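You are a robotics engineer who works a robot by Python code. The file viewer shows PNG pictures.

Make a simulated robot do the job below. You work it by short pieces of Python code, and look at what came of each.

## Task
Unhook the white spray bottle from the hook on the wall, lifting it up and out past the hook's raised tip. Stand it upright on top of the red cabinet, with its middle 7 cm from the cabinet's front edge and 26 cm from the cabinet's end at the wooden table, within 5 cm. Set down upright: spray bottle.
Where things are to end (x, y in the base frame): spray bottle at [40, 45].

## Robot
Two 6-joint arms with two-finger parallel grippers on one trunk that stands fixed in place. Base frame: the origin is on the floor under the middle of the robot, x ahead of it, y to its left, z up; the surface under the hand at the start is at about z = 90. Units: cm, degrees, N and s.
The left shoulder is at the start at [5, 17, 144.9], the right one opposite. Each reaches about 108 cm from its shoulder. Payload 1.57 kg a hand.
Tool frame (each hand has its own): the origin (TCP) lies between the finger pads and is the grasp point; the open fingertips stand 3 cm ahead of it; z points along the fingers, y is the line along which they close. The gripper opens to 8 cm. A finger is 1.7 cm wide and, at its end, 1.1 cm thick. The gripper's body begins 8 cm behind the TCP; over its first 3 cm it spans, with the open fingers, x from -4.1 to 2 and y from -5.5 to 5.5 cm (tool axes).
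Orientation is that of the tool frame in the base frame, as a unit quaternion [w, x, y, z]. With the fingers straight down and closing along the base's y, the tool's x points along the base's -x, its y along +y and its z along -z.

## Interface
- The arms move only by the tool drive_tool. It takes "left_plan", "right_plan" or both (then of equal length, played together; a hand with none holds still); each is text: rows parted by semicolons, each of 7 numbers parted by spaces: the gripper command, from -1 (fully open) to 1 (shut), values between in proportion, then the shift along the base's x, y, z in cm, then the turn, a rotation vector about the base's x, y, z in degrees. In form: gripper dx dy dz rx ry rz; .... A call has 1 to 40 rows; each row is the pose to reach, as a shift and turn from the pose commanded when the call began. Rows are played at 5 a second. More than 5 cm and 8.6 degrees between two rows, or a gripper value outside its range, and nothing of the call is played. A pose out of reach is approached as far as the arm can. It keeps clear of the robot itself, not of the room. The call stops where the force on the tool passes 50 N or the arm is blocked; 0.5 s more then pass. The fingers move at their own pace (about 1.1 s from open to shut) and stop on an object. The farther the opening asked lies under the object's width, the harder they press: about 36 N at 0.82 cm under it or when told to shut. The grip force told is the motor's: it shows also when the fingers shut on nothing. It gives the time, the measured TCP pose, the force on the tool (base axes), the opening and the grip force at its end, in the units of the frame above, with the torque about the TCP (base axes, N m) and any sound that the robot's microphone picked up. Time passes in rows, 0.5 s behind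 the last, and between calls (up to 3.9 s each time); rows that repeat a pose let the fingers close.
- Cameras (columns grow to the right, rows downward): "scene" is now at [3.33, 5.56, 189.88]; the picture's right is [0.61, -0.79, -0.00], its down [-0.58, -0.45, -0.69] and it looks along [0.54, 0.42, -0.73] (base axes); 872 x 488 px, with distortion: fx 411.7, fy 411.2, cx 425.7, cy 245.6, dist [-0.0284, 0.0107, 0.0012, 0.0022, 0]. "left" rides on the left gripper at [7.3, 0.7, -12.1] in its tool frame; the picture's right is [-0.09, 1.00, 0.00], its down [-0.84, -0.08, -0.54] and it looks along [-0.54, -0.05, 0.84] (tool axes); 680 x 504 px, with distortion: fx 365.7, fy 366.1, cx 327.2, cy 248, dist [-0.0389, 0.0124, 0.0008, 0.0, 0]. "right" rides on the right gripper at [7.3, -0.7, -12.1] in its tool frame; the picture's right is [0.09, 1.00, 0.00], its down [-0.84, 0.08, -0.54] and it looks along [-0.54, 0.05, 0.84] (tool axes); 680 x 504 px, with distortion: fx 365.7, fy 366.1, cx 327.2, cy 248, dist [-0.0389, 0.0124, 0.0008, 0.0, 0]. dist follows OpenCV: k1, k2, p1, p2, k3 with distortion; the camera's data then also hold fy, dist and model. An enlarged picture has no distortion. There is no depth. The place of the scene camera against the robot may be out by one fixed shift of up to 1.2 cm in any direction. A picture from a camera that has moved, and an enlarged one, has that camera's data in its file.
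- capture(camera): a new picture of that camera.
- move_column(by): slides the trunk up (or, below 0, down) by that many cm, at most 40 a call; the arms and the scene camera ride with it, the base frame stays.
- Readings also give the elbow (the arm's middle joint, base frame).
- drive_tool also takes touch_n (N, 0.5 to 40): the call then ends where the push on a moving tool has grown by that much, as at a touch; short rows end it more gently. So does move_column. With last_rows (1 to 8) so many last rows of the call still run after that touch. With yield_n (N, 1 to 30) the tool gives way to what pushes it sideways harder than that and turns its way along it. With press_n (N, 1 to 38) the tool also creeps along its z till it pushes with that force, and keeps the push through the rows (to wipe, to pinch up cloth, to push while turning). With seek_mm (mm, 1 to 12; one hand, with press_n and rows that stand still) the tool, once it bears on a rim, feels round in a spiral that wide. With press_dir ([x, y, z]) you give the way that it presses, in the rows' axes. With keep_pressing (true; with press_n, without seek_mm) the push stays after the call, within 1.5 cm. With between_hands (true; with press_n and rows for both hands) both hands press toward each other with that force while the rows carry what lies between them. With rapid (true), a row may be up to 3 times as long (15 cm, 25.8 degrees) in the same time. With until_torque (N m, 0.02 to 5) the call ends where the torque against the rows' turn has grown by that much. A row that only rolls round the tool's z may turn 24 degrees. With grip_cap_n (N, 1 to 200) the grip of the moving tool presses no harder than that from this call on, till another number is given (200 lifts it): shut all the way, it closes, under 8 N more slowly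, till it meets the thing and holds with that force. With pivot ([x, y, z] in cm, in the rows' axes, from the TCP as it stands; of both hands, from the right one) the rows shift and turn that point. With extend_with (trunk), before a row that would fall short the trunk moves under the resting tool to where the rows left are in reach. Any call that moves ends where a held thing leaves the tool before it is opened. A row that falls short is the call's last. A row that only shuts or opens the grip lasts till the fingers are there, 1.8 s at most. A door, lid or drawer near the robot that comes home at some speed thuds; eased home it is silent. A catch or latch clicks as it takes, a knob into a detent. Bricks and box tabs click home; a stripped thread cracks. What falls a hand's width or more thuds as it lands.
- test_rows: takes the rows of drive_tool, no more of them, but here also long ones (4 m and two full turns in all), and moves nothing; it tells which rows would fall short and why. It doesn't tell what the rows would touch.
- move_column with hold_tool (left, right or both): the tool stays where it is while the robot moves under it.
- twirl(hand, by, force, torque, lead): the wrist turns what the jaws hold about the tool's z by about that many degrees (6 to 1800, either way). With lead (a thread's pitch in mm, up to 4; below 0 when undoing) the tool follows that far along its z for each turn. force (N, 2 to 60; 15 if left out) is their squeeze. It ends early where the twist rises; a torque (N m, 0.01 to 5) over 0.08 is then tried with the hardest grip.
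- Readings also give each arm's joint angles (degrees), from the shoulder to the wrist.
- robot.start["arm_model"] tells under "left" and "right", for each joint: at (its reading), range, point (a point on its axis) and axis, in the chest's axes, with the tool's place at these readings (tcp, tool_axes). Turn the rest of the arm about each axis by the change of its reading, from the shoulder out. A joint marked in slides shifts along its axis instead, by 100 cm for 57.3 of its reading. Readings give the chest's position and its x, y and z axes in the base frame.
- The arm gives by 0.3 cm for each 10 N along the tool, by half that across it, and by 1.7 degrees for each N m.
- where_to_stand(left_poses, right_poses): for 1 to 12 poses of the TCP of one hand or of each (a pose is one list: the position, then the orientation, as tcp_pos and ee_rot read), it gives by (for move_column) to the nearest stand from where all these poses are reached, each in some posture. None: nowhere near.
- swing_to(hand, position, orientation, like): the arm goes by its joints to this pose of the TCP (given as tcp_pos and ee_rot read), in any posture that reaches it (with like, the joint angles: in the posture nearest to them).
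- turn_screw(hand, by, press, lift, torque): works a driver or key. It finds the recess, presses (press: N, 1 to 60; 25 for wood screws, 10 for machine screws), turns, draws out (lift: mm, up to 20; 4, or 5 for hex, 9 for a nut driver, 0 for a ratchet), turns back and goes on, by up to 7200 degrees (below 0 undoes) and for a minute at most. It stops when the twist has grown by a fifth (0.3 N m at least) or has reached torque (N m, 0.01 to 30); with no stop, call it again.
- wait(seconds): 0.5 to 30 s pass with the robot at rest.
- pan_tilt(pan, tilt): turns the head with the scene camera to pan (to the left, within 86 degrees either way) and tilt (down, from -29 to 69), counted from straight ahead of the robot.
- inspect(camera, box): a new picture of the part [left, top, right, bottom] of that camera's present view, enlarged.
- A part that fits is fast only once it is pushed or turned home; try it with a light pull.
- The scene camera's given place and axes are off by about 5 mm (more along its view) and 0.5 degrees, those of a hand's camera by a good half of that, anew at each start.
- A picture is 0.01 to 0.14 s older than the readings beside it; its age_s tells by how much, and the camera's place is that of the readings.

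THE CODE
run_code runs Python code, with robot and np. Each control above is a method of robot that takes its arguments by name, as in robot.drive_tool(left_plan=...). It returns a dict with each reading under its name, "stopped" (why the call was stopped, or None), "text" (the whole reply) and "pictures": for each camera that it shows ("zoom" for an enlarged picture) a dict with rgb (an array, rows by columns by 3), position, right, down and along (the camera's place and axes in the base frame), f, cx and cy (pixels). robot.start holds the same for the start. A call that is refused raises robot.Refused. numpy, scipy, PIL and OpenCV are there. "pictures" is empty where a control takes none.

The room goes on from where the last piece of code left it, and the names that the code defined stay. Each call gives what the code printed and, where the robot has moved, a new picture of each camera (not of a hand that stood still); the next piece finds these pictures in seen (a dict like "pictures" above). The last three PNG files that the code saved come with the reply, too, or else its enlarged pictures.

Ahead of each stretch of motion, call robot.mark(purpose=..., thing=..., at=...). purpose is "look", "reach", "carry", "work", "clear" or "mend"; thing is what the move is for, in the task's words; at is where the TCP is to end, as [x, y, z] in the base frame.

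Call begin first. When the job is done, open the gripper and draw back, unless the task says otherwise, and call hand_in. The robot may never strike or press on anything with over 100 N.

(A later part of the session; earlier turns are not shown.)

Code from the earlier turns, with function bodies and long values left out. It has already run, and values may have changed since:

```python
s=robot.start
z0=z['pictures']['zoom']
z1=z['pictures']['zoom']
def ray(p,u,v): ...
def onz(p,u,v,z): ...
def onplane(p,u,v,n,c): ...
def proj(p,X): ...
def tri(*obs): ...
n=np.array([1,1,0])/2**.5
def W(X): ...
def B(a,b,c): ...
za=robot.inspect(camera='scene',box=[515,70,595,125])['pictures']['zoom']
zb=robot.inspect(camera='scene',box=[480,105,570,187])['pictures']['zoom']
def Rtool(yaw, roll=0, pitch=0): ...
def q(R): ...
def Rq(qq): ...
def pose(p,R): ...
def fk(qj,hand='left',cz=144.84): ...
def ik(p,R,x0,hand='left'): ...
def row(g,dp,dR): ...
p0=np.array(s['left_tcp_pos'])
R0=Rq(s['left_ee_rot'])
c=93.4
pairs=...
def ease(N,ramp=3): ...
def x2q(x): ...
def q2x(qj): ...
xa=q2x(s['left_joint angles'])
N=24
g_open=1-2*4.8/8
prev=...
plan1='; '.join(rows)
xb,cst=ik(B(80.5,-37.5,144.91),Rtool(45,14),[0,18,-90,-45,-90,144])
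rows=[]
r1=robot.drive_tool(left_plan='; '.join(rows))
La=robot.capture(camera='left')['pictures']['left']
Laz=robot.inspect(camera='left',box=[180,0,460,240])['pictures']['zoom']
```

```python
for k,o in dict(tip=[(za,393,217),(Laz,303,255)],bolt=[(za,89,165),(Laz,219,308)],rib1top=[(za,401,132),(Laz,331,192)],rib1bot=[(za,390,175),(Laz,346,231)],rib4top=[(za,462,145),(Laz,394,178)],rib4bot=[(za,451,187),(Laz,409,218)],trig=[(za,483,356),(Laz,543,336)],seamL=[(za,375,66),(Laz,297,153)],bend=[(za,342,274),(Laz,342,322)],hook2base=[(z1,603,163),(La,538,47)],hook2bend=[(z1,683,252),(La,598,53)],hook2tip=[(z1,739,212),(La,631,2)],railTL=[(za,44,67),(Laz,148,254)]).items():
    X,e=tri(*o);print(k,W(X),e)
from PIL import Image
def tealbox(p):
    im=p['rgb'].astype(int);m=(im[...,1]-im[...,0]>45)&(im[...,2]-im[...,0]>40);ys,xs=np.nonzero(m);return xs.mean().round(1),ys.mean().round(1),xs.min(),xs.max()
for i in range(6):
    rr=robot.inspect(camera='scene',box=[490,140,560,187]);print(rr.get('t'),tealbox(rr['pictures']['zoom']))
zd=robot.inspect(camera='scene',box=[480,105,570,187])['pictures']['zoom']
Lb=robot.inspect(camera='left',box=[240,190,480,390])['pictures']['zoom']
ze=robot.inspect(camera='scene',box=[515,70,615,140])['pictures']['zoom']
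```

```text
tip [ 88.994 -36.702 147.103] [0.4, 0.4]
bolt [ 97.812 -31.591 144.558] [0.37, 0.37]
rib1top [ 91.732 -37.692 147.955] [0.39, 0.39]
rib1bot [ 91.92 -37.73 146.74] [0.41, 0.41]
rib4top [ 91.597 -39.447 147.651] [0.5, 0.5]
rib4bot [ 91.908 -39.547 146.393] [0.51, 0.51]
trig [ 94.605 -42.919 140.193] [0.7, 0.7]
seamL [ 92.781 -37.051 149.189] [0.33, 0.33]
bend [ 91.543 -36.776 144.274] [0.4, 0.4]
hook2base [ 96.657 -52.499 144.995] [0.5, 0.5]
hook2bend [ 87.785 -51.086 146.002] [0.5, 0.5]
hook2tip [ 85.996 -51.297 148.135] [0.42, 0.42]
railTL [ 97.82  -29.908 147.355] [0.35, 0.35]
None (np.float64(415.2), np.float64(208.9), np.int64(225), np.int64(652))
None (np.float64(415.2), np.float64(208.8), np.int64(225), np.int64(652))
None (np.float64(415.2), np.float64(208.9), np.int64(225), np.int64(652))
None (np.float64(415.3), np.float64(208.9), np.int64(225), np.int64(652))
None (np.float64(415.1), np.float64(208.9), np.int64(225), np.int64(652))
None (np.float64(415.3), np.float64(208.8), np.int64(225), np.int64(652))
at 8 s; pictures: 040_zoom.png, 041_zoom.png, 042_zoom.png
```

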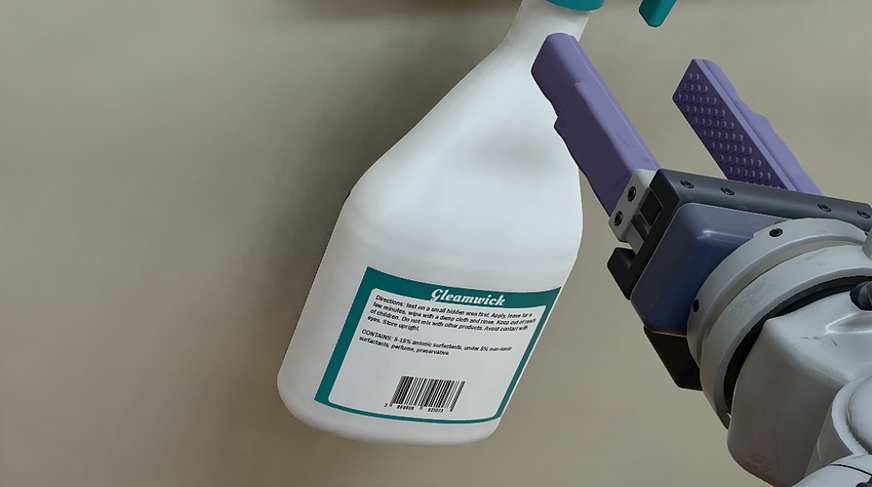

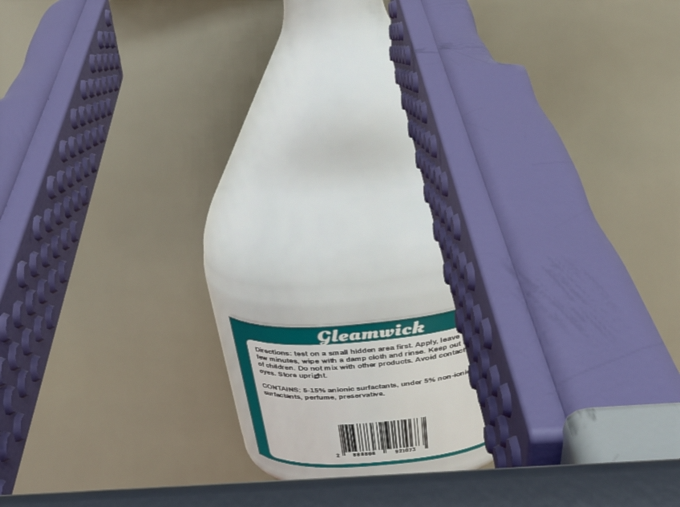

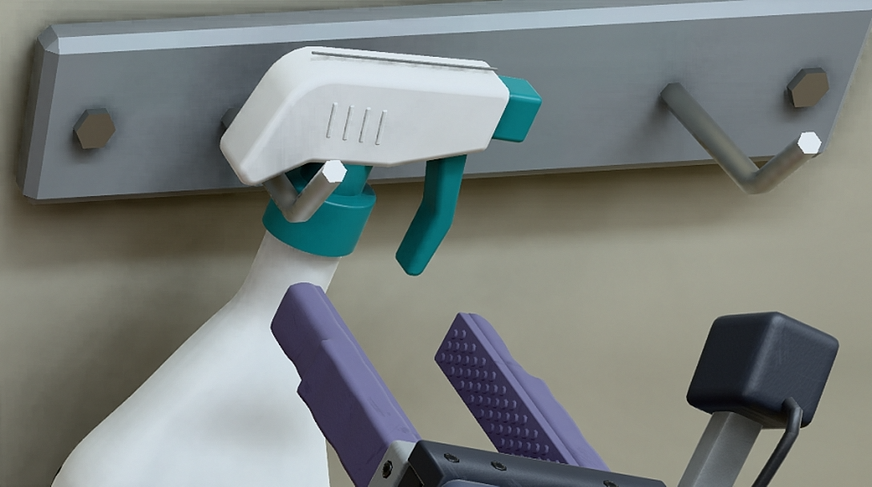

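```python
for k,o in dict(tip=[(ze,334,171),(Laz,303,255)],bolt=[(ze,94,130),(Laz,219,308)],rib1top=[(ze,335,104),(Laz,331,192)],rib1bot=[(ze,328,137),(Laz,346,231)],rib4top=[(ze,384,112),(Laz,394,178)],rib4bot=[(ze,377,144),(Laz,409,218)],trig=[(ze,413,273),(Laz,543,336)],seamL=[(ze,313,52),(Laz,297,153)],labTL=[(zd,368,267),(Lb,229,317)],barTL=[(zd,402,376),(Lb,337,424)],barTR=[(zd,465,382),(Lb,427,417)]).items():
    X,e=tri(*o);print(k,W(X),e)
for c in (92.5,93.3,94):
  print(c)
  for k,(p,a,b) in dict(stem=(Laz,(370,278),(438,264)),collar_top=(Laz,(357,290),(457,272)),collar_bot=(Laz,(362,342),(464,326)),neck_top=(Laz,(375,354),(458,340)),neck_bot=(Laz,(385,420),(464,406))).items():
    A=W(onplane(p,*a,n,c));Bb=W(onplane(p,*b,n,c));print(' ',k,A,Bb,(A+Bb)/2,np.linalg.norm(A-Bb))
  print('  tail',W(onplane(Laz,295,309,n,c-1.3)),'trig',W(onplane(Laz,533,333,n,c)))
```

```text
tip [ 88.984 -36.714 147.122] [0.38, 0.38]
bolt [ 97.848 -31.589 144.565] [0.35, 0.35]
rib1top [ 91.985 -37.658 147.901] [0.41, 0.41]
rib1bot [ 92.134 -37.715 146.704] [0.4, 0.4]
rib4top [ 91.916 -39.45  147.61 ] [0.49, 0.49]
rib4bot [ 92.196 -39.569 146.37 ] [0.47, 0.47]
trig [ 94.205 -42.937 140.535] [0.52, 0.52]
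seamL [ 93.093 -36.995 149.131] [0.37, 0.37]
labTL [ 91.918 -31.531 130.781] [0.06, 0.06]
barTL [ 91.057 -33.737 125.385] [0.03, 0.03]
barTR [ 91.253 -36.887 124.55 ] [0.11, 0.11]
92.5
  stem [ 92.5   -38.129 145.408] [ 92.5   -40.273 145.115] [ 92.5   -39.201 145.261] 2.1639957384904163
  collar_top [ 92.5   -37.618 145.188] [ 92.5   -40.769 144.682] [ 92.5   -39.193 144.935] 3.1919451848817495
  collar_bot [ 92.5   -37.211 143.522] [ 92.5   -40.532 142.933] [ 92.5   -38.872 143.228] 3.3729381353209495
  neck_top [ 92.5   -37.486 142.989] [ 92.5   -40.224 142.542] [ 92.5   -38.855 142.766] 2.774687601047581
  neck_bot [ 92.5   -37.052 140.589] [ 92.5   -39.805 140.192] [ 92.5   -38.429 140.39 ] 2.7811549969288745
  tail [ 91.2   -35.762 145.614] trig [ 92.5   -42.609 141.96 ]
93.3
  stem [ 93.3   -38.071 145.203] [ 93.3   -40.285 144.9  ] [ 93.3   -39.178 145.052] 2.2354059536762754
  collar_top [ 93.3   -37.542 144.976] [ 93.3   -40.798 144.453] [ 93.3   -39.17  144.714] 3.2972769507718658
  collar_bot [ 93.3   -37.122 143.255] [ 93.3   -40.553 142.647] [ 93.3   -38.838 142.951] 3.4842425310587517
  neck_top [ 93.3   -37.406 142.704] [ 93.3   -40.235 142.242] [ 93.3   -38.82  142.473] 2.8662501836996985
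  neck_bot [ 93.3   -36.958 140.225] [ 93.3   -39.802 139.815] [ 93.3  -38.38 140.02] 2.8729309987311957
  tail [ 92.    -35.617 145.405] trig [ 93.3   -42.698 141.641]
94
  stem [ 94.    -38.019 145.024] [ 94.    -40.296 144.712] [ 94.    -39.158 144.868] 2.297889891963901
  collar_top [ 94.    -37.476 144.79 ] [ 94.    -40.823 144.252] [ 94.    -39.15  144.521] 3.3894422459257023
  collar_bot [ 94.    -37.045 143.021] [ 94.    -40.571 142.396] [ 94.    -38.808 142.708] 3.581633877329327
  neck_top [ 94.    -37.336 142.455] [ 94.    -40.244 141.98 ] [ 94.    -38.79  142.218] 2.946367443520288
  neck_bot [ 94.    -36.876 139.906] [ 94.    -39.799 139.485] [ 94.    -38.337 139.695] 2.9532350003082097
  tail [ 92.7   -35.491 145.221] trig [ 94.    -42.776 141.362]
at 8 s; pictures: none, as the robot has not moved
```

```python
r2=robot.move_column(by=-3.9);print(r2['text'],W(r2['left_tcp_pos']))
Lc=robot.inspect(camera='left',box=[220,0,460,180])['pictures']['zoom']
Ld=robot.inspect(camera='left',box=[200,160,500,385])['pictures']['zoom']
zf=robot.inspect(camera='scene',box=[480,105,570,187])['pictures']['zoom']
```

```text
t: 8.8
left_tcp_pos: [83.11, 30.3, 141.0]
left_ee_rot: [-0.349, 0.681, 0.19, 0.615]
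left_wrist_force: [0.0, -0.4, 1.2]
left_moment: [0.0, -0.01, -0.02]
left_width: 4.8
left_grasp_force: 0.1
left_joint angles: [-2.0, 0.0, 7.2, 5.7, -90.0, -47.2, -104.0]
left_elbow: [57.6, 15.04, 140.9]
right_tcp_pos: [79.38, -16.86, 118.88]
right_ee_rot: [-0.001, 0.0, 1.0, 0.0]
right_wrist_force: [0.5, -0.3, -0.4]
right_moment: [0.0, 0.01, -0.03]
right_width: 8.0
right_grasp_force: 0.1
right_joint angles: [0.0, 0.0, 8.6, 11.0, 0.0, -90.1, 0.0]
right_elbow: [69.32, -17.1, 141.03]
trunk travel left (down, up): [-91.5, 5.5]
chest position: [0.13, 0.05, 140.97]
chest axes: [[1.0, 0.0, -0.0007], [0.0, 1.0, 0.0], [0.0007, 0.0, 1.0]]
head pan, tilt: [37.9, 46.7] [ 80.193 -37.342 141.   ]
at 9 s; pictures: scene, right, left, 044_zoom.png, 045_zoom.png, 046_zoom.png
```

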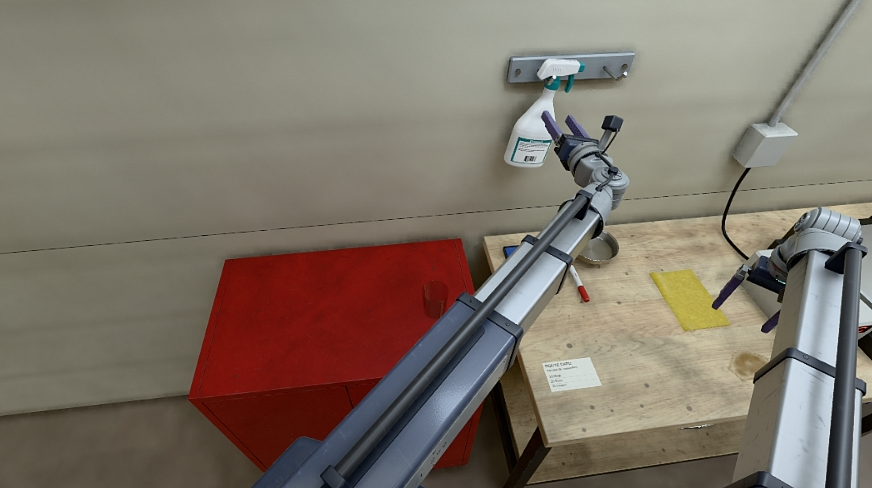

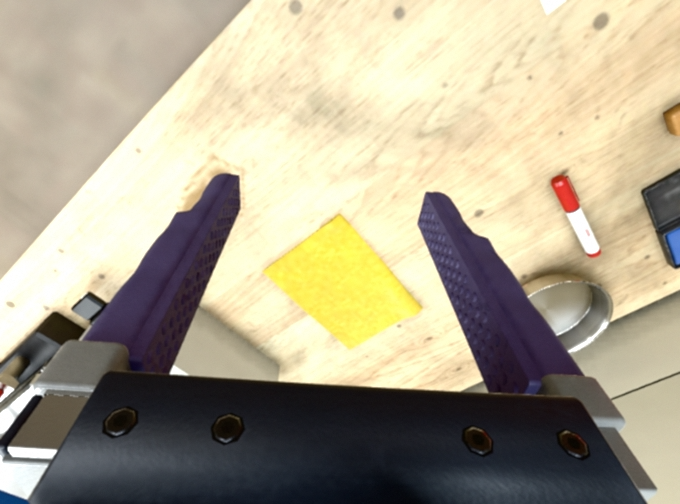

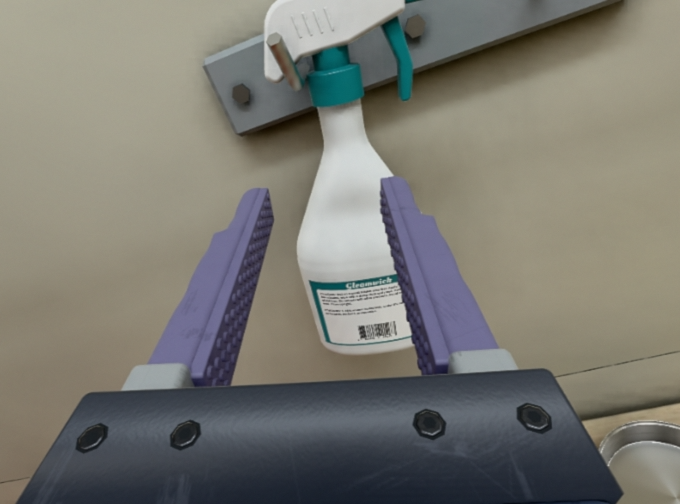

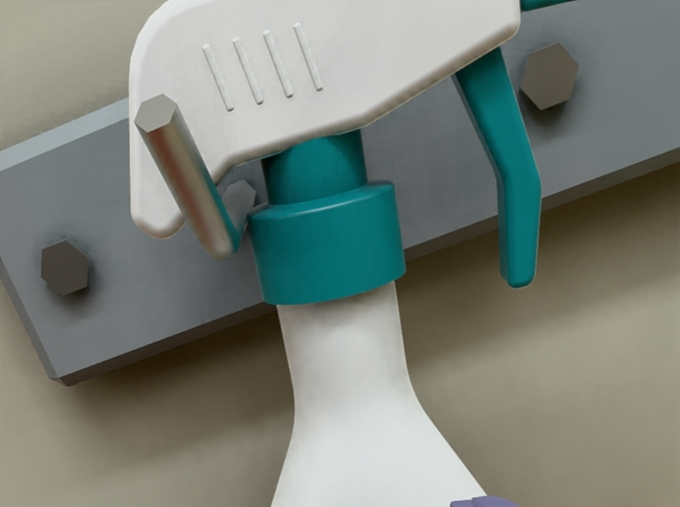

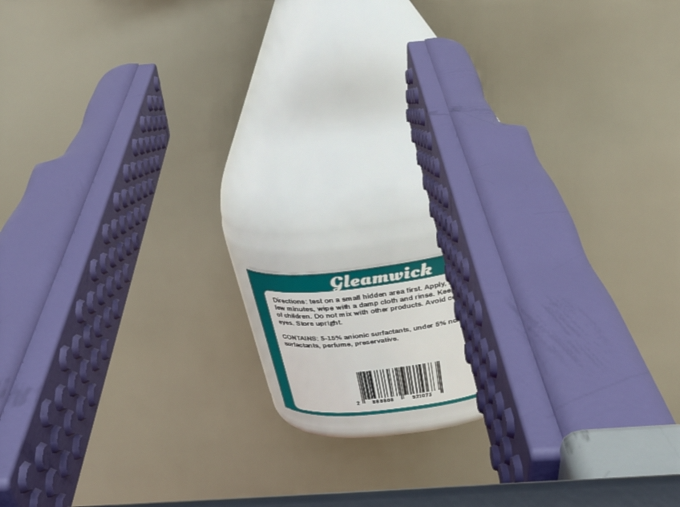

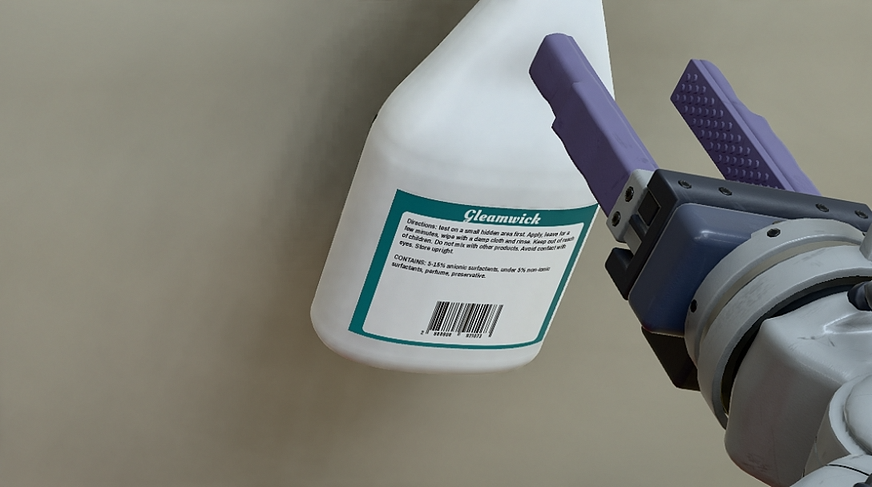

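```python
for k,o in dict(tip=[(Lc,156,112),(Laz,303,255)],bolt=[(Lc,64,267),(Laz,219,308)],rib1top=[(Lc,207,46),(Laz,331,192)],rib1bot=[(Lc,230,109),(Laz,346,231)],rib4top=[(Lc,298,24),(Laz,394,178)],rib4bot=[(Lc,321,89),(Laz,409,218)],trig=[(Lc,520,287),(Laz,543,336)],bend=[(Lc,222,256),(Laz,341,330)],tail=[(Lc,160,238),(Laz,295,309)],labTL=[(Ld,246,269),(Lb,229,317)],barTL=[(Ld,356,372),(Lb,337,424)],labTL2=[(Ld,246,269),(zf,398,189)],labBL2=[(Ld,286,408),(zf,348,330)],barTL2=[(Ld,356,372),(zf,437,301)],barTR2=[(Ld,440,361),(zf,503,305)]).items():
    X,e=tri(*o);print(k,W(X),e)
for c in (92.7,93.4):
  print(c)
  for k,(p,a,b) in dict(stem=(Lc,(266,195),(367,175)),collar_top=(Lc,(249,213),(395,184)),collar_bot=(Lc,(264,298),(406,272)),neck_top=(Lc,(277,305),(395,282)),neck_mid=(Lc,(287,360),(402,338)),neck_bot=(Lc,(295,410),(411,388))).items():
    A=W(onplane(p,*a,n,c));Bb=W(onplane(p,*b,n,c));print(' ',k,A,Bb,(A+Bb)/2,np.linalg.norm(A-Bb))
  print('  tail',W(onplane(Lc,160,238,n,c-1.3)),'trig',W(onplane(Lc,503,282,n,c)))
print('hookbase',W(onplane(Lc,240,194,n,97.8)))
print('bottom front',W(onplane(Ld,400,434,n,91.3)),W(onplane(zf,440,373,n,91.3)))
A=W(onplane(zf,398,189,n,91.9));Bb=W(onplane(zf,598,204,n,91.9));d=A-Bb;print('tilt',np.degrees(np.arctan2(d[2],d[1])))
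# finger tips in the tool frame, as a check of the camera
Rt=Rq(r2['left_ee_rot']);pt=np.array(r2['left_tcp_pos']);zt=Rt.apply([0,0,1])
for uv in [(155,64),(169,135),(409,42),(407,115)]:
    print(Rt.inv().apply(onplane(Ld,*uv,zt,pt@zt+3)-pt))
```

```text
tip [ 87.837 -37.033 147.696] [0.03, 0.03]
bolt [ 96.339 -32.13  145.24 ] [0.03, 0.03]
rib1top [ 91.161 -37.936 148.368] [0.02, 0.02]
rib1bot [ 91.167 -37.973 147.244] [0.03, 0.03]
rib4top [ 91.226 -39.713 148.118] [0.02, 0.02]
rib4bot [ 91.27  -39.79  146.962] [0.03, 0.03]
trig [ 92.677 -42.871 141.683] [0.05, 0.05]
bend [ 89.842 -36.998 144.952] [0.05, 0.05]
tail [ 91.637 -35.638 145.499] [0.04, 0.04]
labTL [ 91.878 -31.823 130.894] [0.27, 0.27]
barTL [ 89.75  -34.485 126.731] [0.4, 0.4]
labTL2 [ 91.731 -32.131 130.832] [0.12, 0.12]
labBL2 [ 91.731 -31.099 123.694] [0.02, 0.02]
barTL2 [ 90.999 -34.59  125.412] [0.01, 0.01]
barTR2 [ 91.219 -37.763 124.742] [0.05, 0.05]
92.7
  stem [ 92.7   -37.966 145.421] [ 92.7   -40.187 145.056] [ 92.7   -39.076 145.238] 2.249858910635634
  collar_top [ 92.7   -37.482 145.208] [ 92.7   -40.713 144.684] [ 92.7   -39.098 144.946] 3.273066611500159
  collar_bot [ 92.7   -37.163 143.417] [ 92.7   -40.434 142.865] [ 92.7   -38.799 143.141] 3.3166808823141984
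  neck_top [ 92.7   -37.395 143.171] [ 92.7   -40.135 142.742] [ 92.7   -38.765 142.956] 2.7730921134076207
  neck_mid [ 92.7   -37.186 141.911] [ 92.7   -39.934 141.487] [ 92.7   -38.56  141.699] 2.7804568570094133
  neck_bot [ 92.7  -36.96 140.71] [ 92.7   -39.807 140.281] [ 92.7   -38.384 140.495] 2.8799576765230963
  tail [ 91.4   -35.634 145.522] trig [ 92.7   -42.481 141.916]
93.4
  stem [ 93.4   -37.916 145.354] [ 93.4   -40.199 144.979] [ 93.4   -39.058 145.166] 2.31408616013314
  collar_top [ 93.4   -37.418 145.135] [ 93.4   -40.741 144.596] [ 93.4   -39.079 144.866] 3.3665036109871154
  collar_bot [ 93.4   -37.09  143.293] [ 93.4   -40.454 142.726] [ 93.4   -38.772 143.009] 3.41136294860955
  neck_top [ 93.4   -37.328 143.04 ] [ 93.4   -40.146 142.599] [ 93.4   -38.737 142.819] 2.8522562237460436
  neck_mid [ 93.4   -37.113 141.744] [ 93.4   -39.939 141.308] [ 93.4   -38.526 141.526] 2.8598312104090735
  neck_bot [ 93.4   -36.88  140.508] [ 93.4   -39.809 140.067] [ 93.4   -38.345 140.288] 2.962172503131959
  tail [ 92.1   -35.511 145.454] trig [ 93.4   -42.559 141.749]
hookbase [ 97.8   -36.953 145.187]
bottom front [ 91.3   -35.219 121.08 ] [ 91.3   -35.552 121.334]
tilt 9.004578521119885
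[ 0.865 -2.581  3.   ]
[-0.74  -2.582  3.   ]
[0.851 2.442 3.   ]
[-0.743  2.378  3.   ]
at 9 s; pictures: none, as the robot has not moved
```

```python
cz=140.97
cur_p=B(80.3,-37.39,141.0);cur_R=Rtool(45,14)
zlev=141.0
def RT(yaw,roll,z): return Rtool(yaw,roll,-np.degrees(np.arcsin((z-zlev)/22.0)))
def gw(w): return 1-2*w/8
rows=[]
for u in ease(9,3):
    v=min(1,u/0.55)
    z=141.0+0.2*v
    P=B(80.3+12.4*u,-37.39-1.03*v,z);R=RT(45,14-2.5*v,z)
    rows.append(row(gw(4.4),P-cur_p,R*cur_R.inv()))
print(robot.test_rows(left_plan='; '.join(rows))['text'])
r3=robot.drive_tool(left_plan='; '.join(rows));print(r3['text'],W(r3['left_tcp_pos']))
cur_p,cur_R=P,R
Le=robot.inspect(camera='left',box=[160,0,560,300])['pictures']['zoom']
zg=robot.inspect(camera='scene',box=[510,50,620,125])['pictures']['zoom']
```

```text
every row is in reach
t: 11.7
left_tcp_pos: [92.35, 38.51, 141.01]
left_ee_rot: [-0.336, 0.675, 0.201, 0.626]
left_wrist_force: [0.6, -0.1, 0.1]
left_moment: [0.0, 0.0, -0.02]
left_width: 4.4
left_grasp_force: 0.1
left_joint angles: [4.7, 0.0, 9.9, 8.4, -90.8, -40.0, -101.0]
left_elbow: [67.07, 22.09, 140.95]
right_tcp_pos: [79.4, -16.83, 118.87]
right_ee_rot: [-0.001, 0.0, 1.0, 0.0]
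right_wrist_force: [-0.4, -0.3, -0.9]
right_moment: [-0.01, 0.02, -0.01]
right_width: 8.0
right_grasp_force: 0.1
right_joint angles: [0.0, 0.0, 8.6, 11.0, 0.0, -90.1, 0.0]
right_elbow: [69.32, -17.1, 141.03]
left joints allow a turn about the tool's z of: [70.0, -270.0]
trunk travel left (down, up): [-91.5, 5.5]
chest position: [0.16, 0.07, 140.97]
chest axes: [[1.0, 0.0, -0.0009], [0.0, 1.0, -0.0001], [0.0009, 0.0001, 1.0]]
head pan, tilt: [37.9, 46.7] [ 92.532 -38.071 141.01 ]
at 12 s; pictures: scene, left, 050_zoom.png, 051_zoom.png
```

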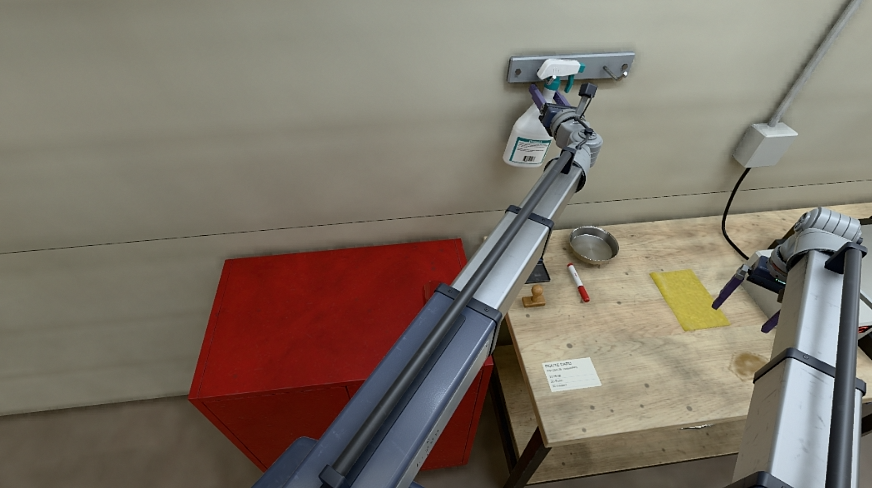

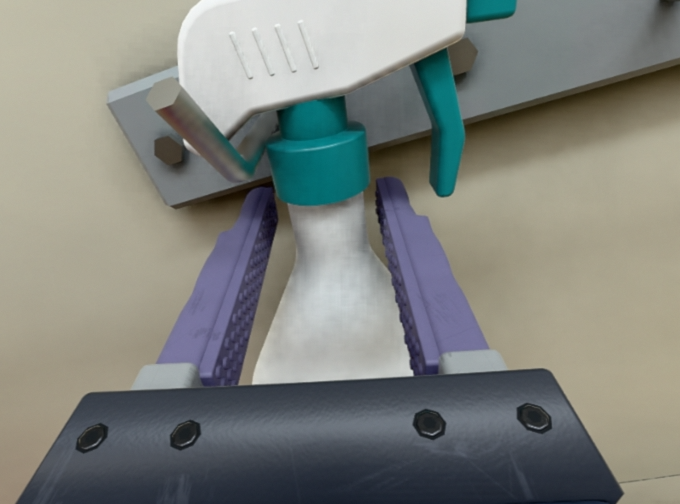

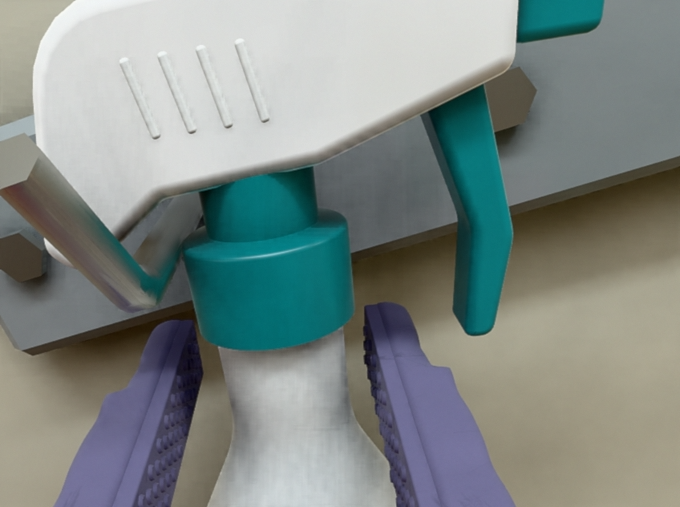

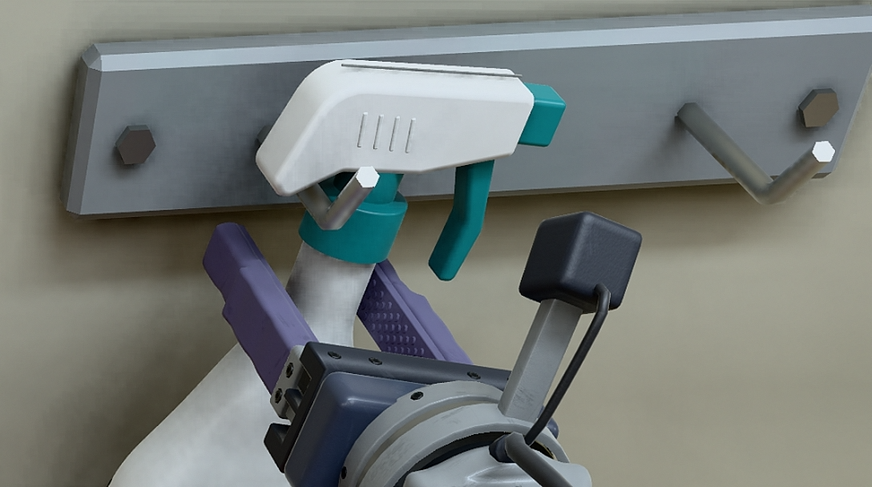

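```python
for k,o in dict(tip=[(Lc,156,112),(Laz,303,255),(seen['left'],164,93)],bolt=[(Lc,64,267),(Laz,219,308),(seen['left'],168,150)],rib1top=[(Lc,207,46),(Le,124,60)],rib4bot=[(Lc,321,89),(Le,266,121)],trig=[(Lc,520,287),(Le,479,333)],bend=[(Lc,222,256),(Laz,341,330),(Le,138,308)]).items():
    X,e=tri(*o);print(k,W(X),e)
r4=robot.drive_tool(left_plan='1 0 0 0 0 0 0',grip_cap_n=32);print(r4['text'],W(r4['left_tcp_pos']))
Lf=robot.inspect(camera='left',box=[130,0,560,330])['pictures']['zoom']
zh=robot.inspect(camera='scene',box=[480,50,640,175])['pictures']['zoom']
```

```text
tip [ 87.709 -37.046 147.703] [0.03, 0.04, 0.02]
bolt [ 96.313 -32.137 145.246] [0.03, 0.03, 0.0]
rib1top [ 91.148 -37.916 148.366] [0.0, 0.0]
rib4bot [ 90.68  -39.768 146.974] [0.01, 0.01]
trig [ 91.547 -42.676 141.964] [0.01, 0.01]
bend [ 89.653 -37.01  145.009] [0.05, 0.06, 0.04]
t: 12.8
left_tcp_pos: [92.61, 38.4, 141.12]
left_ee_rot: [-0.338, 0.675, 0.202, 0.625]
left_wrist_force: [3.0, -1.8, 0.5]
left_mean force: [0.88, -0.7, -0.12]
left_moment: [0.08, 0.1, -0.01]
left_width: 3.04
left_grasp_force: 31.0
left_joint angles: [4.7, 0.0, 9.9, 8.4, -90.8, -40.3, -101.1]
left_elbow: [67.15, 22.13, 140.79]
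right_tcp_pos: [79.38, -16.89, 118.83]
right_ee_rot: [-0.001, 0.0, 1.0, 0.0]
right_wrist_force: [0.7, -0.6, -0.8]
right_mean force: [-0.11, -0.1, 0.1]
right_moment: [0.03, -0.01, 0.01]
right_width: 8.0
right_grasp_force: 0.0
right_joint angles: [0.0, 0.0, 8.6, 11.0, 0.0, -90.1, 0.0]
right_elbow: [68.99, -17.01, 140.83]
left joints allow a turn about the tool's z of: [70.0, -270.0]
trunk travel left (down, up): [-91.5, 5.5]
chest position: [0.13, 0.02, 141.01]
chest axes: [[1.0, 0.0, -0.0013], [0.0, 1.0, 0.0], [0.0013, 0.0, 1.0]]
head pan, tilt: [37.9, 46.7] [ 92.638 -38.332 141.12 ]
at 13 s; pictures: scene, left, 054_zoom.png, 055_zoom.png
```

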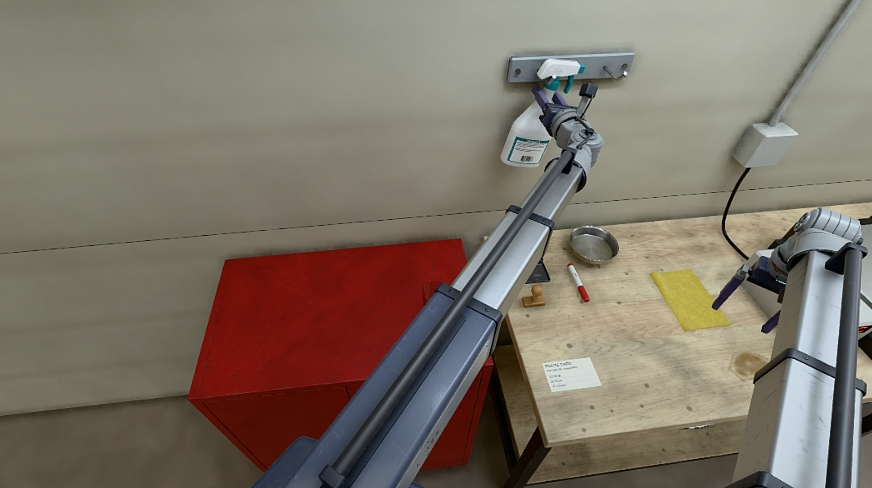

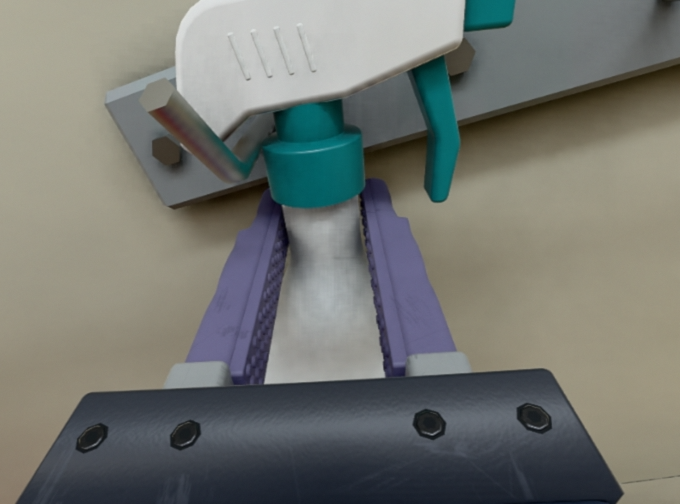

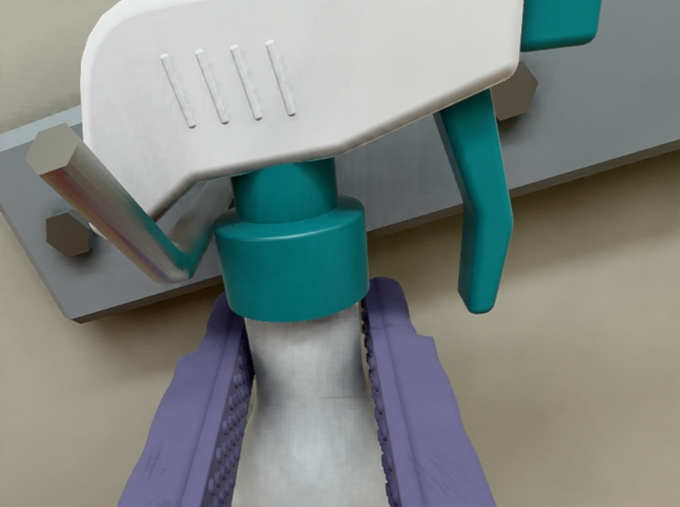

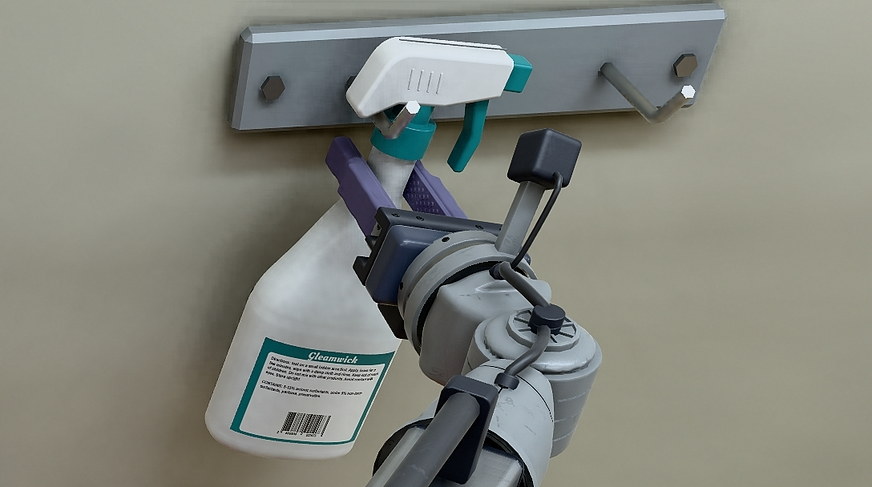

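```python
Rt=Rq(r4['left_ee_rot']);pt=np.array(r4['left_tcp_pos']);xt=Rt.apply([1,0,0])
for uv in [(207,325),(178,360),(150,425),(120,500)]:
    print('finger edge',[Rt.inv().apply(onplane(Lf,*uv,xt,pt@xt+h)-pt) for h in (0,0.6)])
keys=[(2.15,3.65,11.5,92.65),(2.3,3.25,11,92.5),(2.6,2.9,9.5,92.35),(3.05,2.65,6.8,92.15),(3.5,2.55,3.8,92.0),(3.8,2.5,1.3,91.85),(3.95,2.45,0,91.8)]
def tcp_from(a,b,roll):
    c_,s_=np.cos(np.radians(roll)),np.sin(np.radians(roll))
    return np.array([-a*c_+b*s_,-a*s_-b*c_])
off=W(cur_p)[1:]-tcp_from(2.1,3.92,11.5);print('hook in commanded frame',off)
rows=[]
for a,b,roll,nn in keys:
    tt,z=off+tcp_from(a,b,roll);P=B(nn,tt,z);R=RT(45,roll,z);print(W(P))
    rows.append(row(1,P-cur_p,R*cur_R.inv()))
tx=robot.test_rows(left_plan='; '.join(rows))['text'];print(tx)
if 'every row' in tx:
    robot.mark(purpose='carry',thing='white spray bottle',at=[40,45,110])
    r5=robot.drive_tool(left_plan='; '.join(rows));print(r5['text'],W(r5['left_tcp_pos']))
    cur_p,cur_R=P,R
    zi=robot.inspect(camera='scene',box=[490,45,650,175])['pictures']['zoom']
```

```text
finger edge [array([ 0.   , -3.13 ,  3.007]), array([ 0.6  , -2.809,  1.768])]
finger edge [array([ 0.   , -3.612,  0.972]), array([ 0.6  , -3.252, -0.101])]
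finger edge [array([ 0.   , -3.659, -1.976]), array([ 0.6  , -3.295, -2.806])]
finger edge [array([ 0.   , -3.65 , -4.375]), array([ 0.6  , -3.286, -5.009])]
hook in commanded frame [-37.144 145.46 ]
[ 92.65  -38.523 141.455]
[ 92.5   -38.781 141.831]
[ 92.35  -39.229 142.171]
[ 92.15  -39.858 142.467]
[ 92.    -40.467 142.684]
[ 91.85  -40.886 142.874]
[ 91.8   -41.094 143.01 ]
every row is in reach
t: 14.8
left_tcp_pos: [93.83, 35.91, 142.83]
left_ee_rot: [-0.286, 0.621, 0.258, 0.683]
left_wrist_force: [-0.1, -0.5, -8.2]
left_moment: [-0.02, 0.08, -0.01]
left_width: 3.04
left_grasp_force: 31.4
left_joint angles: [2.6, 0.0, 10.3, 8.8, -98.1, -42.9, -84.1]
left_elbow: [68.24, 19.78, 140.84]
right_tcp_pos: [79.43, -17.01, 118.88]
right_ee_rot: [-0.001, 0.0, 1.0, 0.0]
right_wrist_force: [0.7, -0.2, 0.0]
right_moment: [-0.02, 0.0, 0.0]
right_width: 8.0
right_grasp_force: 0.1
right_joint angles: [0.0, 0.0, 8.6, 11.0, 0.0, -90.0, 0.0]
right_elbow: [68.99, -17.01, 140.83]
left joints allow a turn about the tool's z of: [80.0, -250.0]
trunk travel left (down, up): [-91.5, 5.5]
chest position: [0.17, 0.07, 141.0]
chest axes: [[1.0, 0.0, -0.0017], [0.0, 1.0, -0.0004], [0.0017, 0.0004, 1.0]]
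head pan, tilt: [37.9, 46.7] [ 91.74  -40.956 142.83 ]
at 15 s; pictures: scene, left, 059_zoom.png
```

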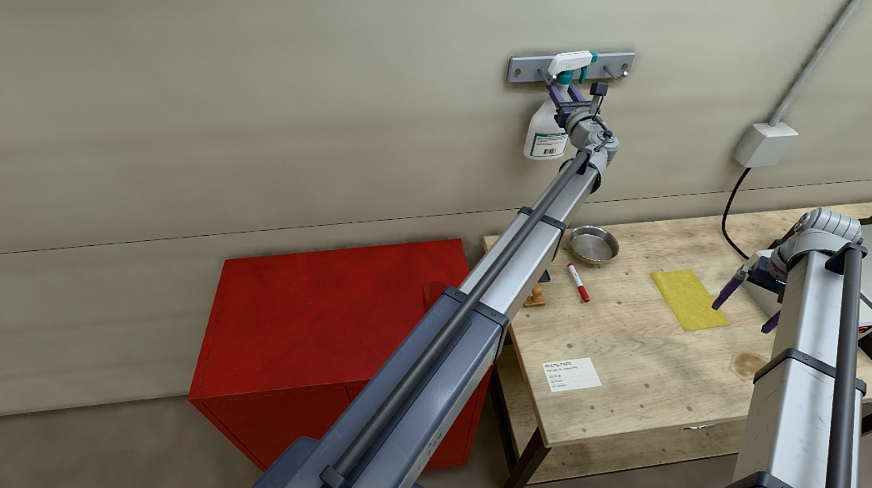

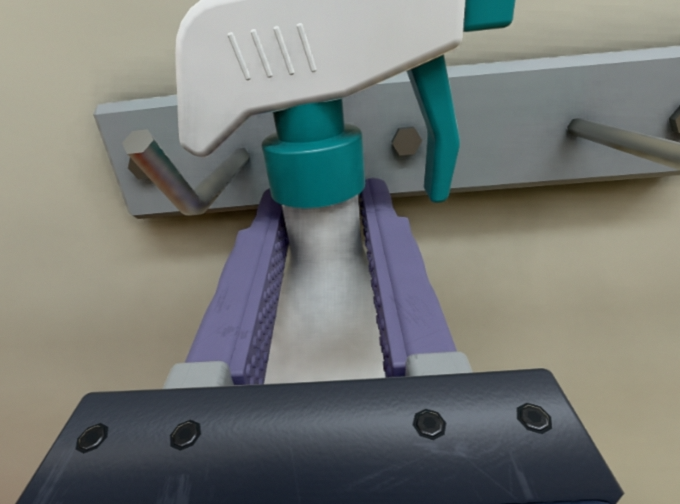

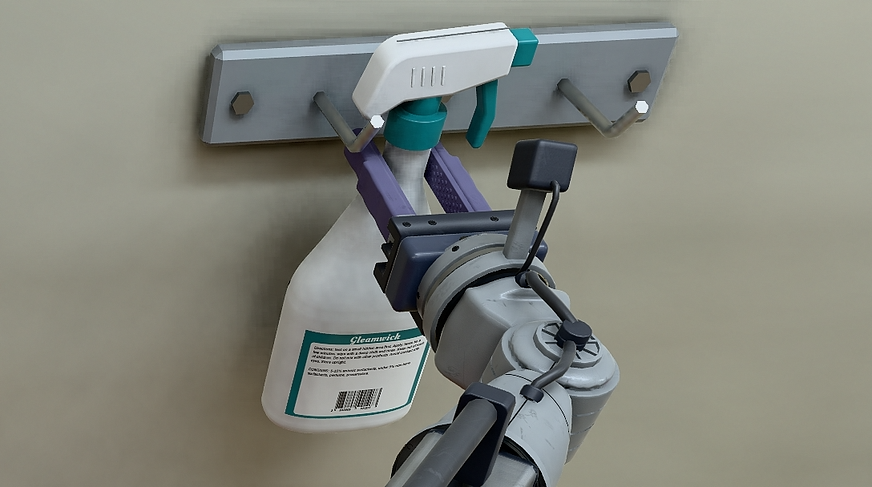

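```python
r6=robot.move_column(by=2.4,touch_n=6);print(r6['stopped'],r6['text'],W(r6['left_tcp_pos']))
zj=robot.inspect(camera='scene',box=[490,45,650,175])['pictures']['zoom']
Lg=robot.inspect(camera='left',box=[60,60,460,360])['pictures']['zoom']
```

```text
None t: 16.9
left_tcp_pos: [93.95, 35.86, 145.28]
left_ee_rot: [-0.284, 0.623, 0.257, 0.682]
left_wrist_force: [-0.6, 0.3, -8.7]
left_moment: [-0.03, 0.03, 0.03]
left_width: 3.04
left_grasp_force: 31.6
left_joint angles: [2.6, 0.0, 10.3, 8.8, -98.1, -42.8, -84.1]
left_elbow: [68.31, 19.77, 143.29]
right_tcp_pos: [79.35, -17.01, 121.37]
right_ee_rot: [-0.001, 0.0, 1.0, 0.0]
right_wrist_force: [0.3, -0.6, 0.1]
right_moment: [0.01, 0.01, 0.02]
right_width: 8.0
right_grasp_force: 0.0
right_joint angles: [0.0, 0.0, 8.6, 11.0, 0.0, -90.0, 0.0]
right_elbow: [69.33, -16.91, 143.32]
trunk travel left (down, up): [-93.9, 3.1]
chest position: [0.26, 0.04, 143.42]
chest axes: [[1.0, 0.0, -0.0017], [0.0, 1.0, -0.0004], [0.0017, 0.0004, 1.0]]
head pan, tilt: [37.9, 46.7] [ 91.79  -41.076 145.28 ]
at 17 s; pictures: scene, right, left, 062_zoom.png, 063_zoom.png
```

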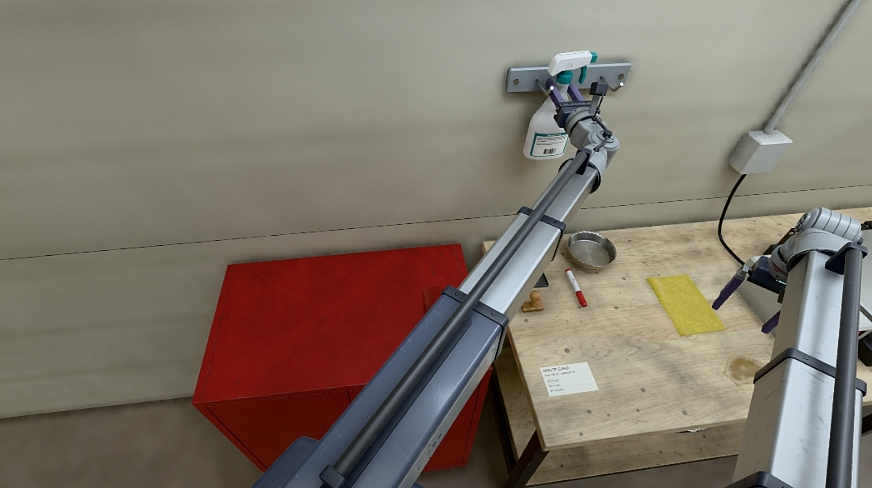

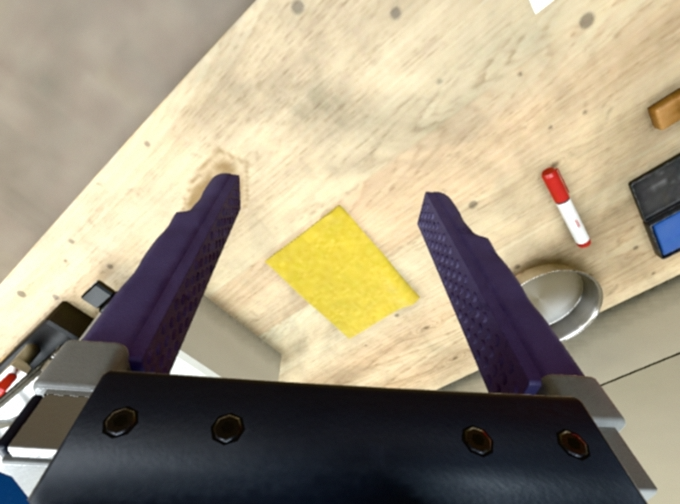

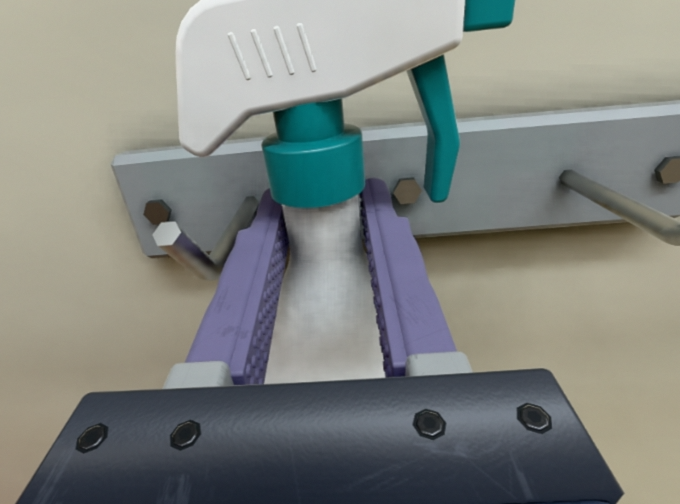

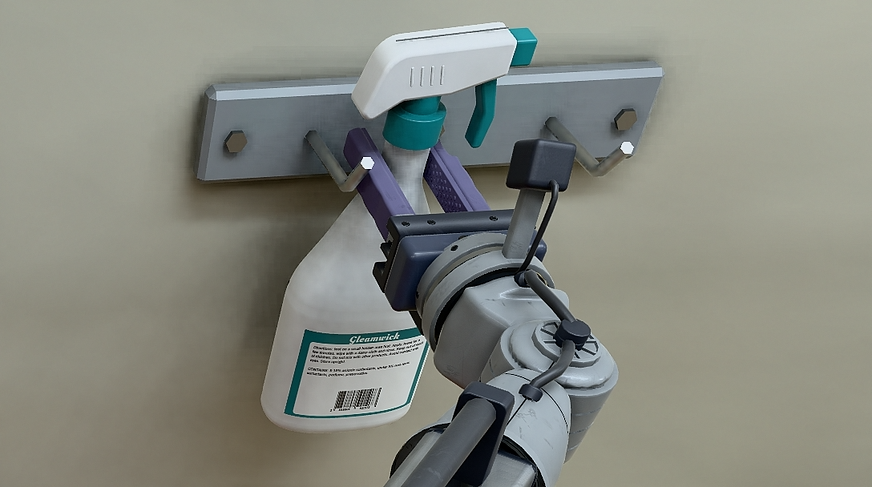

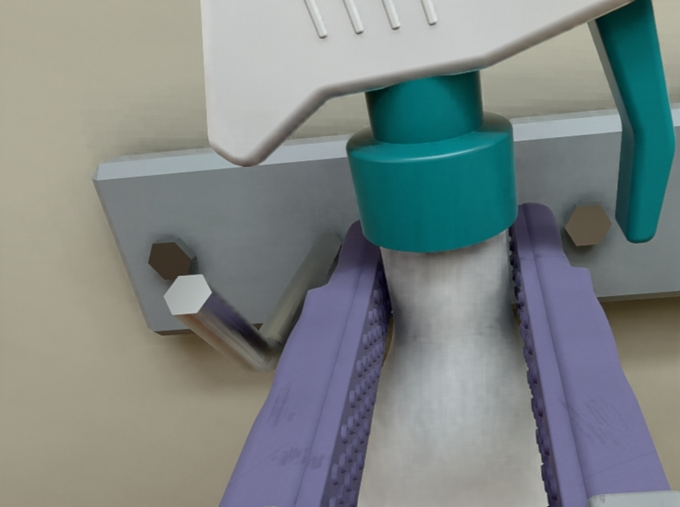

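```python
cur_p=cur_p+[0,0,2.4];zlev=143.4
print('table front',[W(onz(seen['right'],*uv,90)) for uv in [(256,0),(0,291)]])
w0=W(cur_p)
ctrl=np.array([[w0[0],w0[1]],[74,w0[1]-0.8],[66,w0[1]-0.8],[64,-20],[60.1,3.9]])
from math import comb
uu=np.linspace(0,1,400);C=sum(comb(4,i)*(uu**i*(1-uu)**(4-i))[:,None]*ctrl[i] for i in range(5))
sl=np.r_[0,np.cumsum(np.linalg.norm(np.diff(C,axis=0),axis=1))];print(sl[-1])
def sm(x): x=np.clip(x,0,1);return x*x*(3-2*x)
rowsL=[];rowsR=[];x=np.r_[q2x(r6['left_joint angles']),143.4]
for u in ease(28,5):
    d=u*sl[-1];nn,tt=np.interp(d,sl,C[:,0]),np.interp(d,sl,C[:,1])
    z=w0[2]+(zlev+0.2-w0[2])*sm((d-11)/25)
    k=np.clip((d-9)/(sl[-1]-9),0,1);k=(k*k/0.3 if k<0.15 else k-0.075)/0.925
    yaw=45+61.5*k
    P=B(nn,tt,z);R=RT(yaw,0,z)
    x,cst=ik(P,R,x);print(W(P),round(yaw,1),x.round(1))
    rowsL.append(row(1,P-cur_p,R*cur_R.inv()));rowsR.append('-1 %.2f 0 0 0 0 0'%(-32.5*u))
print(robot.test_rows(left_plan='; '.join(rowsL),right_plan='; '.join(rowsR))['text'])
Pend,Rend=P,R
print(ik(P-R.apply([0,0,9]),R,x))
```

```text
table front [array([ 32.894, -68.159,  90.   ]), array([  33.351, -126.137,   90.   ])]
64.43467077343209
[ 91.264 -41.118 145.41 ] 45.0 [  2.3  19.  -97.7 -43.  -84.3 143.3]
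[ 90.191 -41.164 145.41 ] 45.0 [  1.7  18.6 -97.6 -43.6 -84.5 143.3]
[ 88.581 -41.225 145.41 ] 45.0 [  0.8  18.  -97.5 -44.5 -84.6 143.3]
[ 86.434 -41.278 145.41 ] 45.0 [ -0.5  17.1 -97.3 -45.7 -84.9 143.3]
[ 83.749 -41.263 145.41 ] 45.0 [ -2.1  16.  -97.1 -47.3 -85.1 143.3]
[ 81.07  -41.094 145.41 ] 45.2 [ -3.7  15.  -96.9 -49.2 -85.5 143.3]
[ 78.419 -40.682 145.362] 46.4 [ -5.5  14.  -96.5 -52.1 -86.  143.3]
[ 75.85  -39.911 145.214] 48.6 [ -7.4  13.1 -95.7 -56.2 -86.8 143.3]
[ 73.466 -38.686 144.992] 51.8 [ -9.1  12.3 -94.8 -60.9 -87.7 143.3]
[ 71.385 -36.998 144.723] 55.0 [-10.3  11.5 -93.8 -65.3 -88.4 143.3]
[ 69.662 -34.943 144.433] 58.2 [-11.   10.6 -92.9 -69.2 -89.  143.3]
[ 68.269 -32.65  144.15 ] 61.4 [-11.3   9.7 -92.  -72.7 -89.4 143.3]
[ 67.137 -30.217 143.901] 64.6 [-11.2   8.9 -91.3 -75.9 -89.7 143.3]
[ 66.202 -27.701 143.712] 67.9 [-10.9   8.1 -90.8 -78.7 -89.8 143.3]
[ 65.413 -25.135 143.61 ] 71.1 [-10.2   7.3 -90.6 -81.3 -89.9 143.3]
[ 64.732 -22.538 143.6  ] 74.3 [ -9.4   6.6 -90.5 -83.7 -89.9 143.3]
[ 64.132 -19.921 143.6  ] 77.5 [ -8.3   5.9 -90.5 -85.8 -90.  143.3]
[ 63.592 -17.291 143.6  ] 80.7 [ -7.    5.2 -90.5 -87.8 -90.  143.3]
[ 63.097 -14.653 143.6  ] 84.0 [ -5.6   4.5 -90.5 -89.5 -90.  143.3]
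[ 62.635 -12.008 143.6  ] 87.2 [ -3.9   3.9 -90.5 -91.1 -90.  143.3]
[ 62.196  -9.359 143.6  ] 90.4 [ -2.1   3.3 -90.5 -92.5 -90.  143.3]
[ 61.773  -6.708 143.6  ] 93.6 [ -0.1   2.8 -90.5 -93.7 -90.  143.3]
[ 61.357  -4.056 143.6  ] 96.8 [  2.1   2.3 -90.5 -94.7 -90.  143.3]
[ 60.943  -1.403 143.6  ] 100.1 [  4.5   1.8 -90.5 -95.5 -90.1 143.3]
[ 60.61    0.719 143.6  ] 102.6 [  6.6   1.4 -90.5 -96.1 -90.1 143.3]
[ 60.357   2.31  143.6  ] 104.6 [  8.2   1.2 -90.5 -96.4 -90.1 143.3]
[ 60.186   3.37  143.6  ] 105.9 [  9.3   1.  -90.5 -96.6 -90.1 143.3]
[ 60.1   3.9 143.6] 106.5 [  9.8   0.9 -90.5 -96.7 -90.1 143.3]
every row is in reach
(array([  -1.982,    2.065,  -90.549, -108.487,  -90.176,  143.25 ]), np.float64(0.0))
at 17 s; pictures: scene
```

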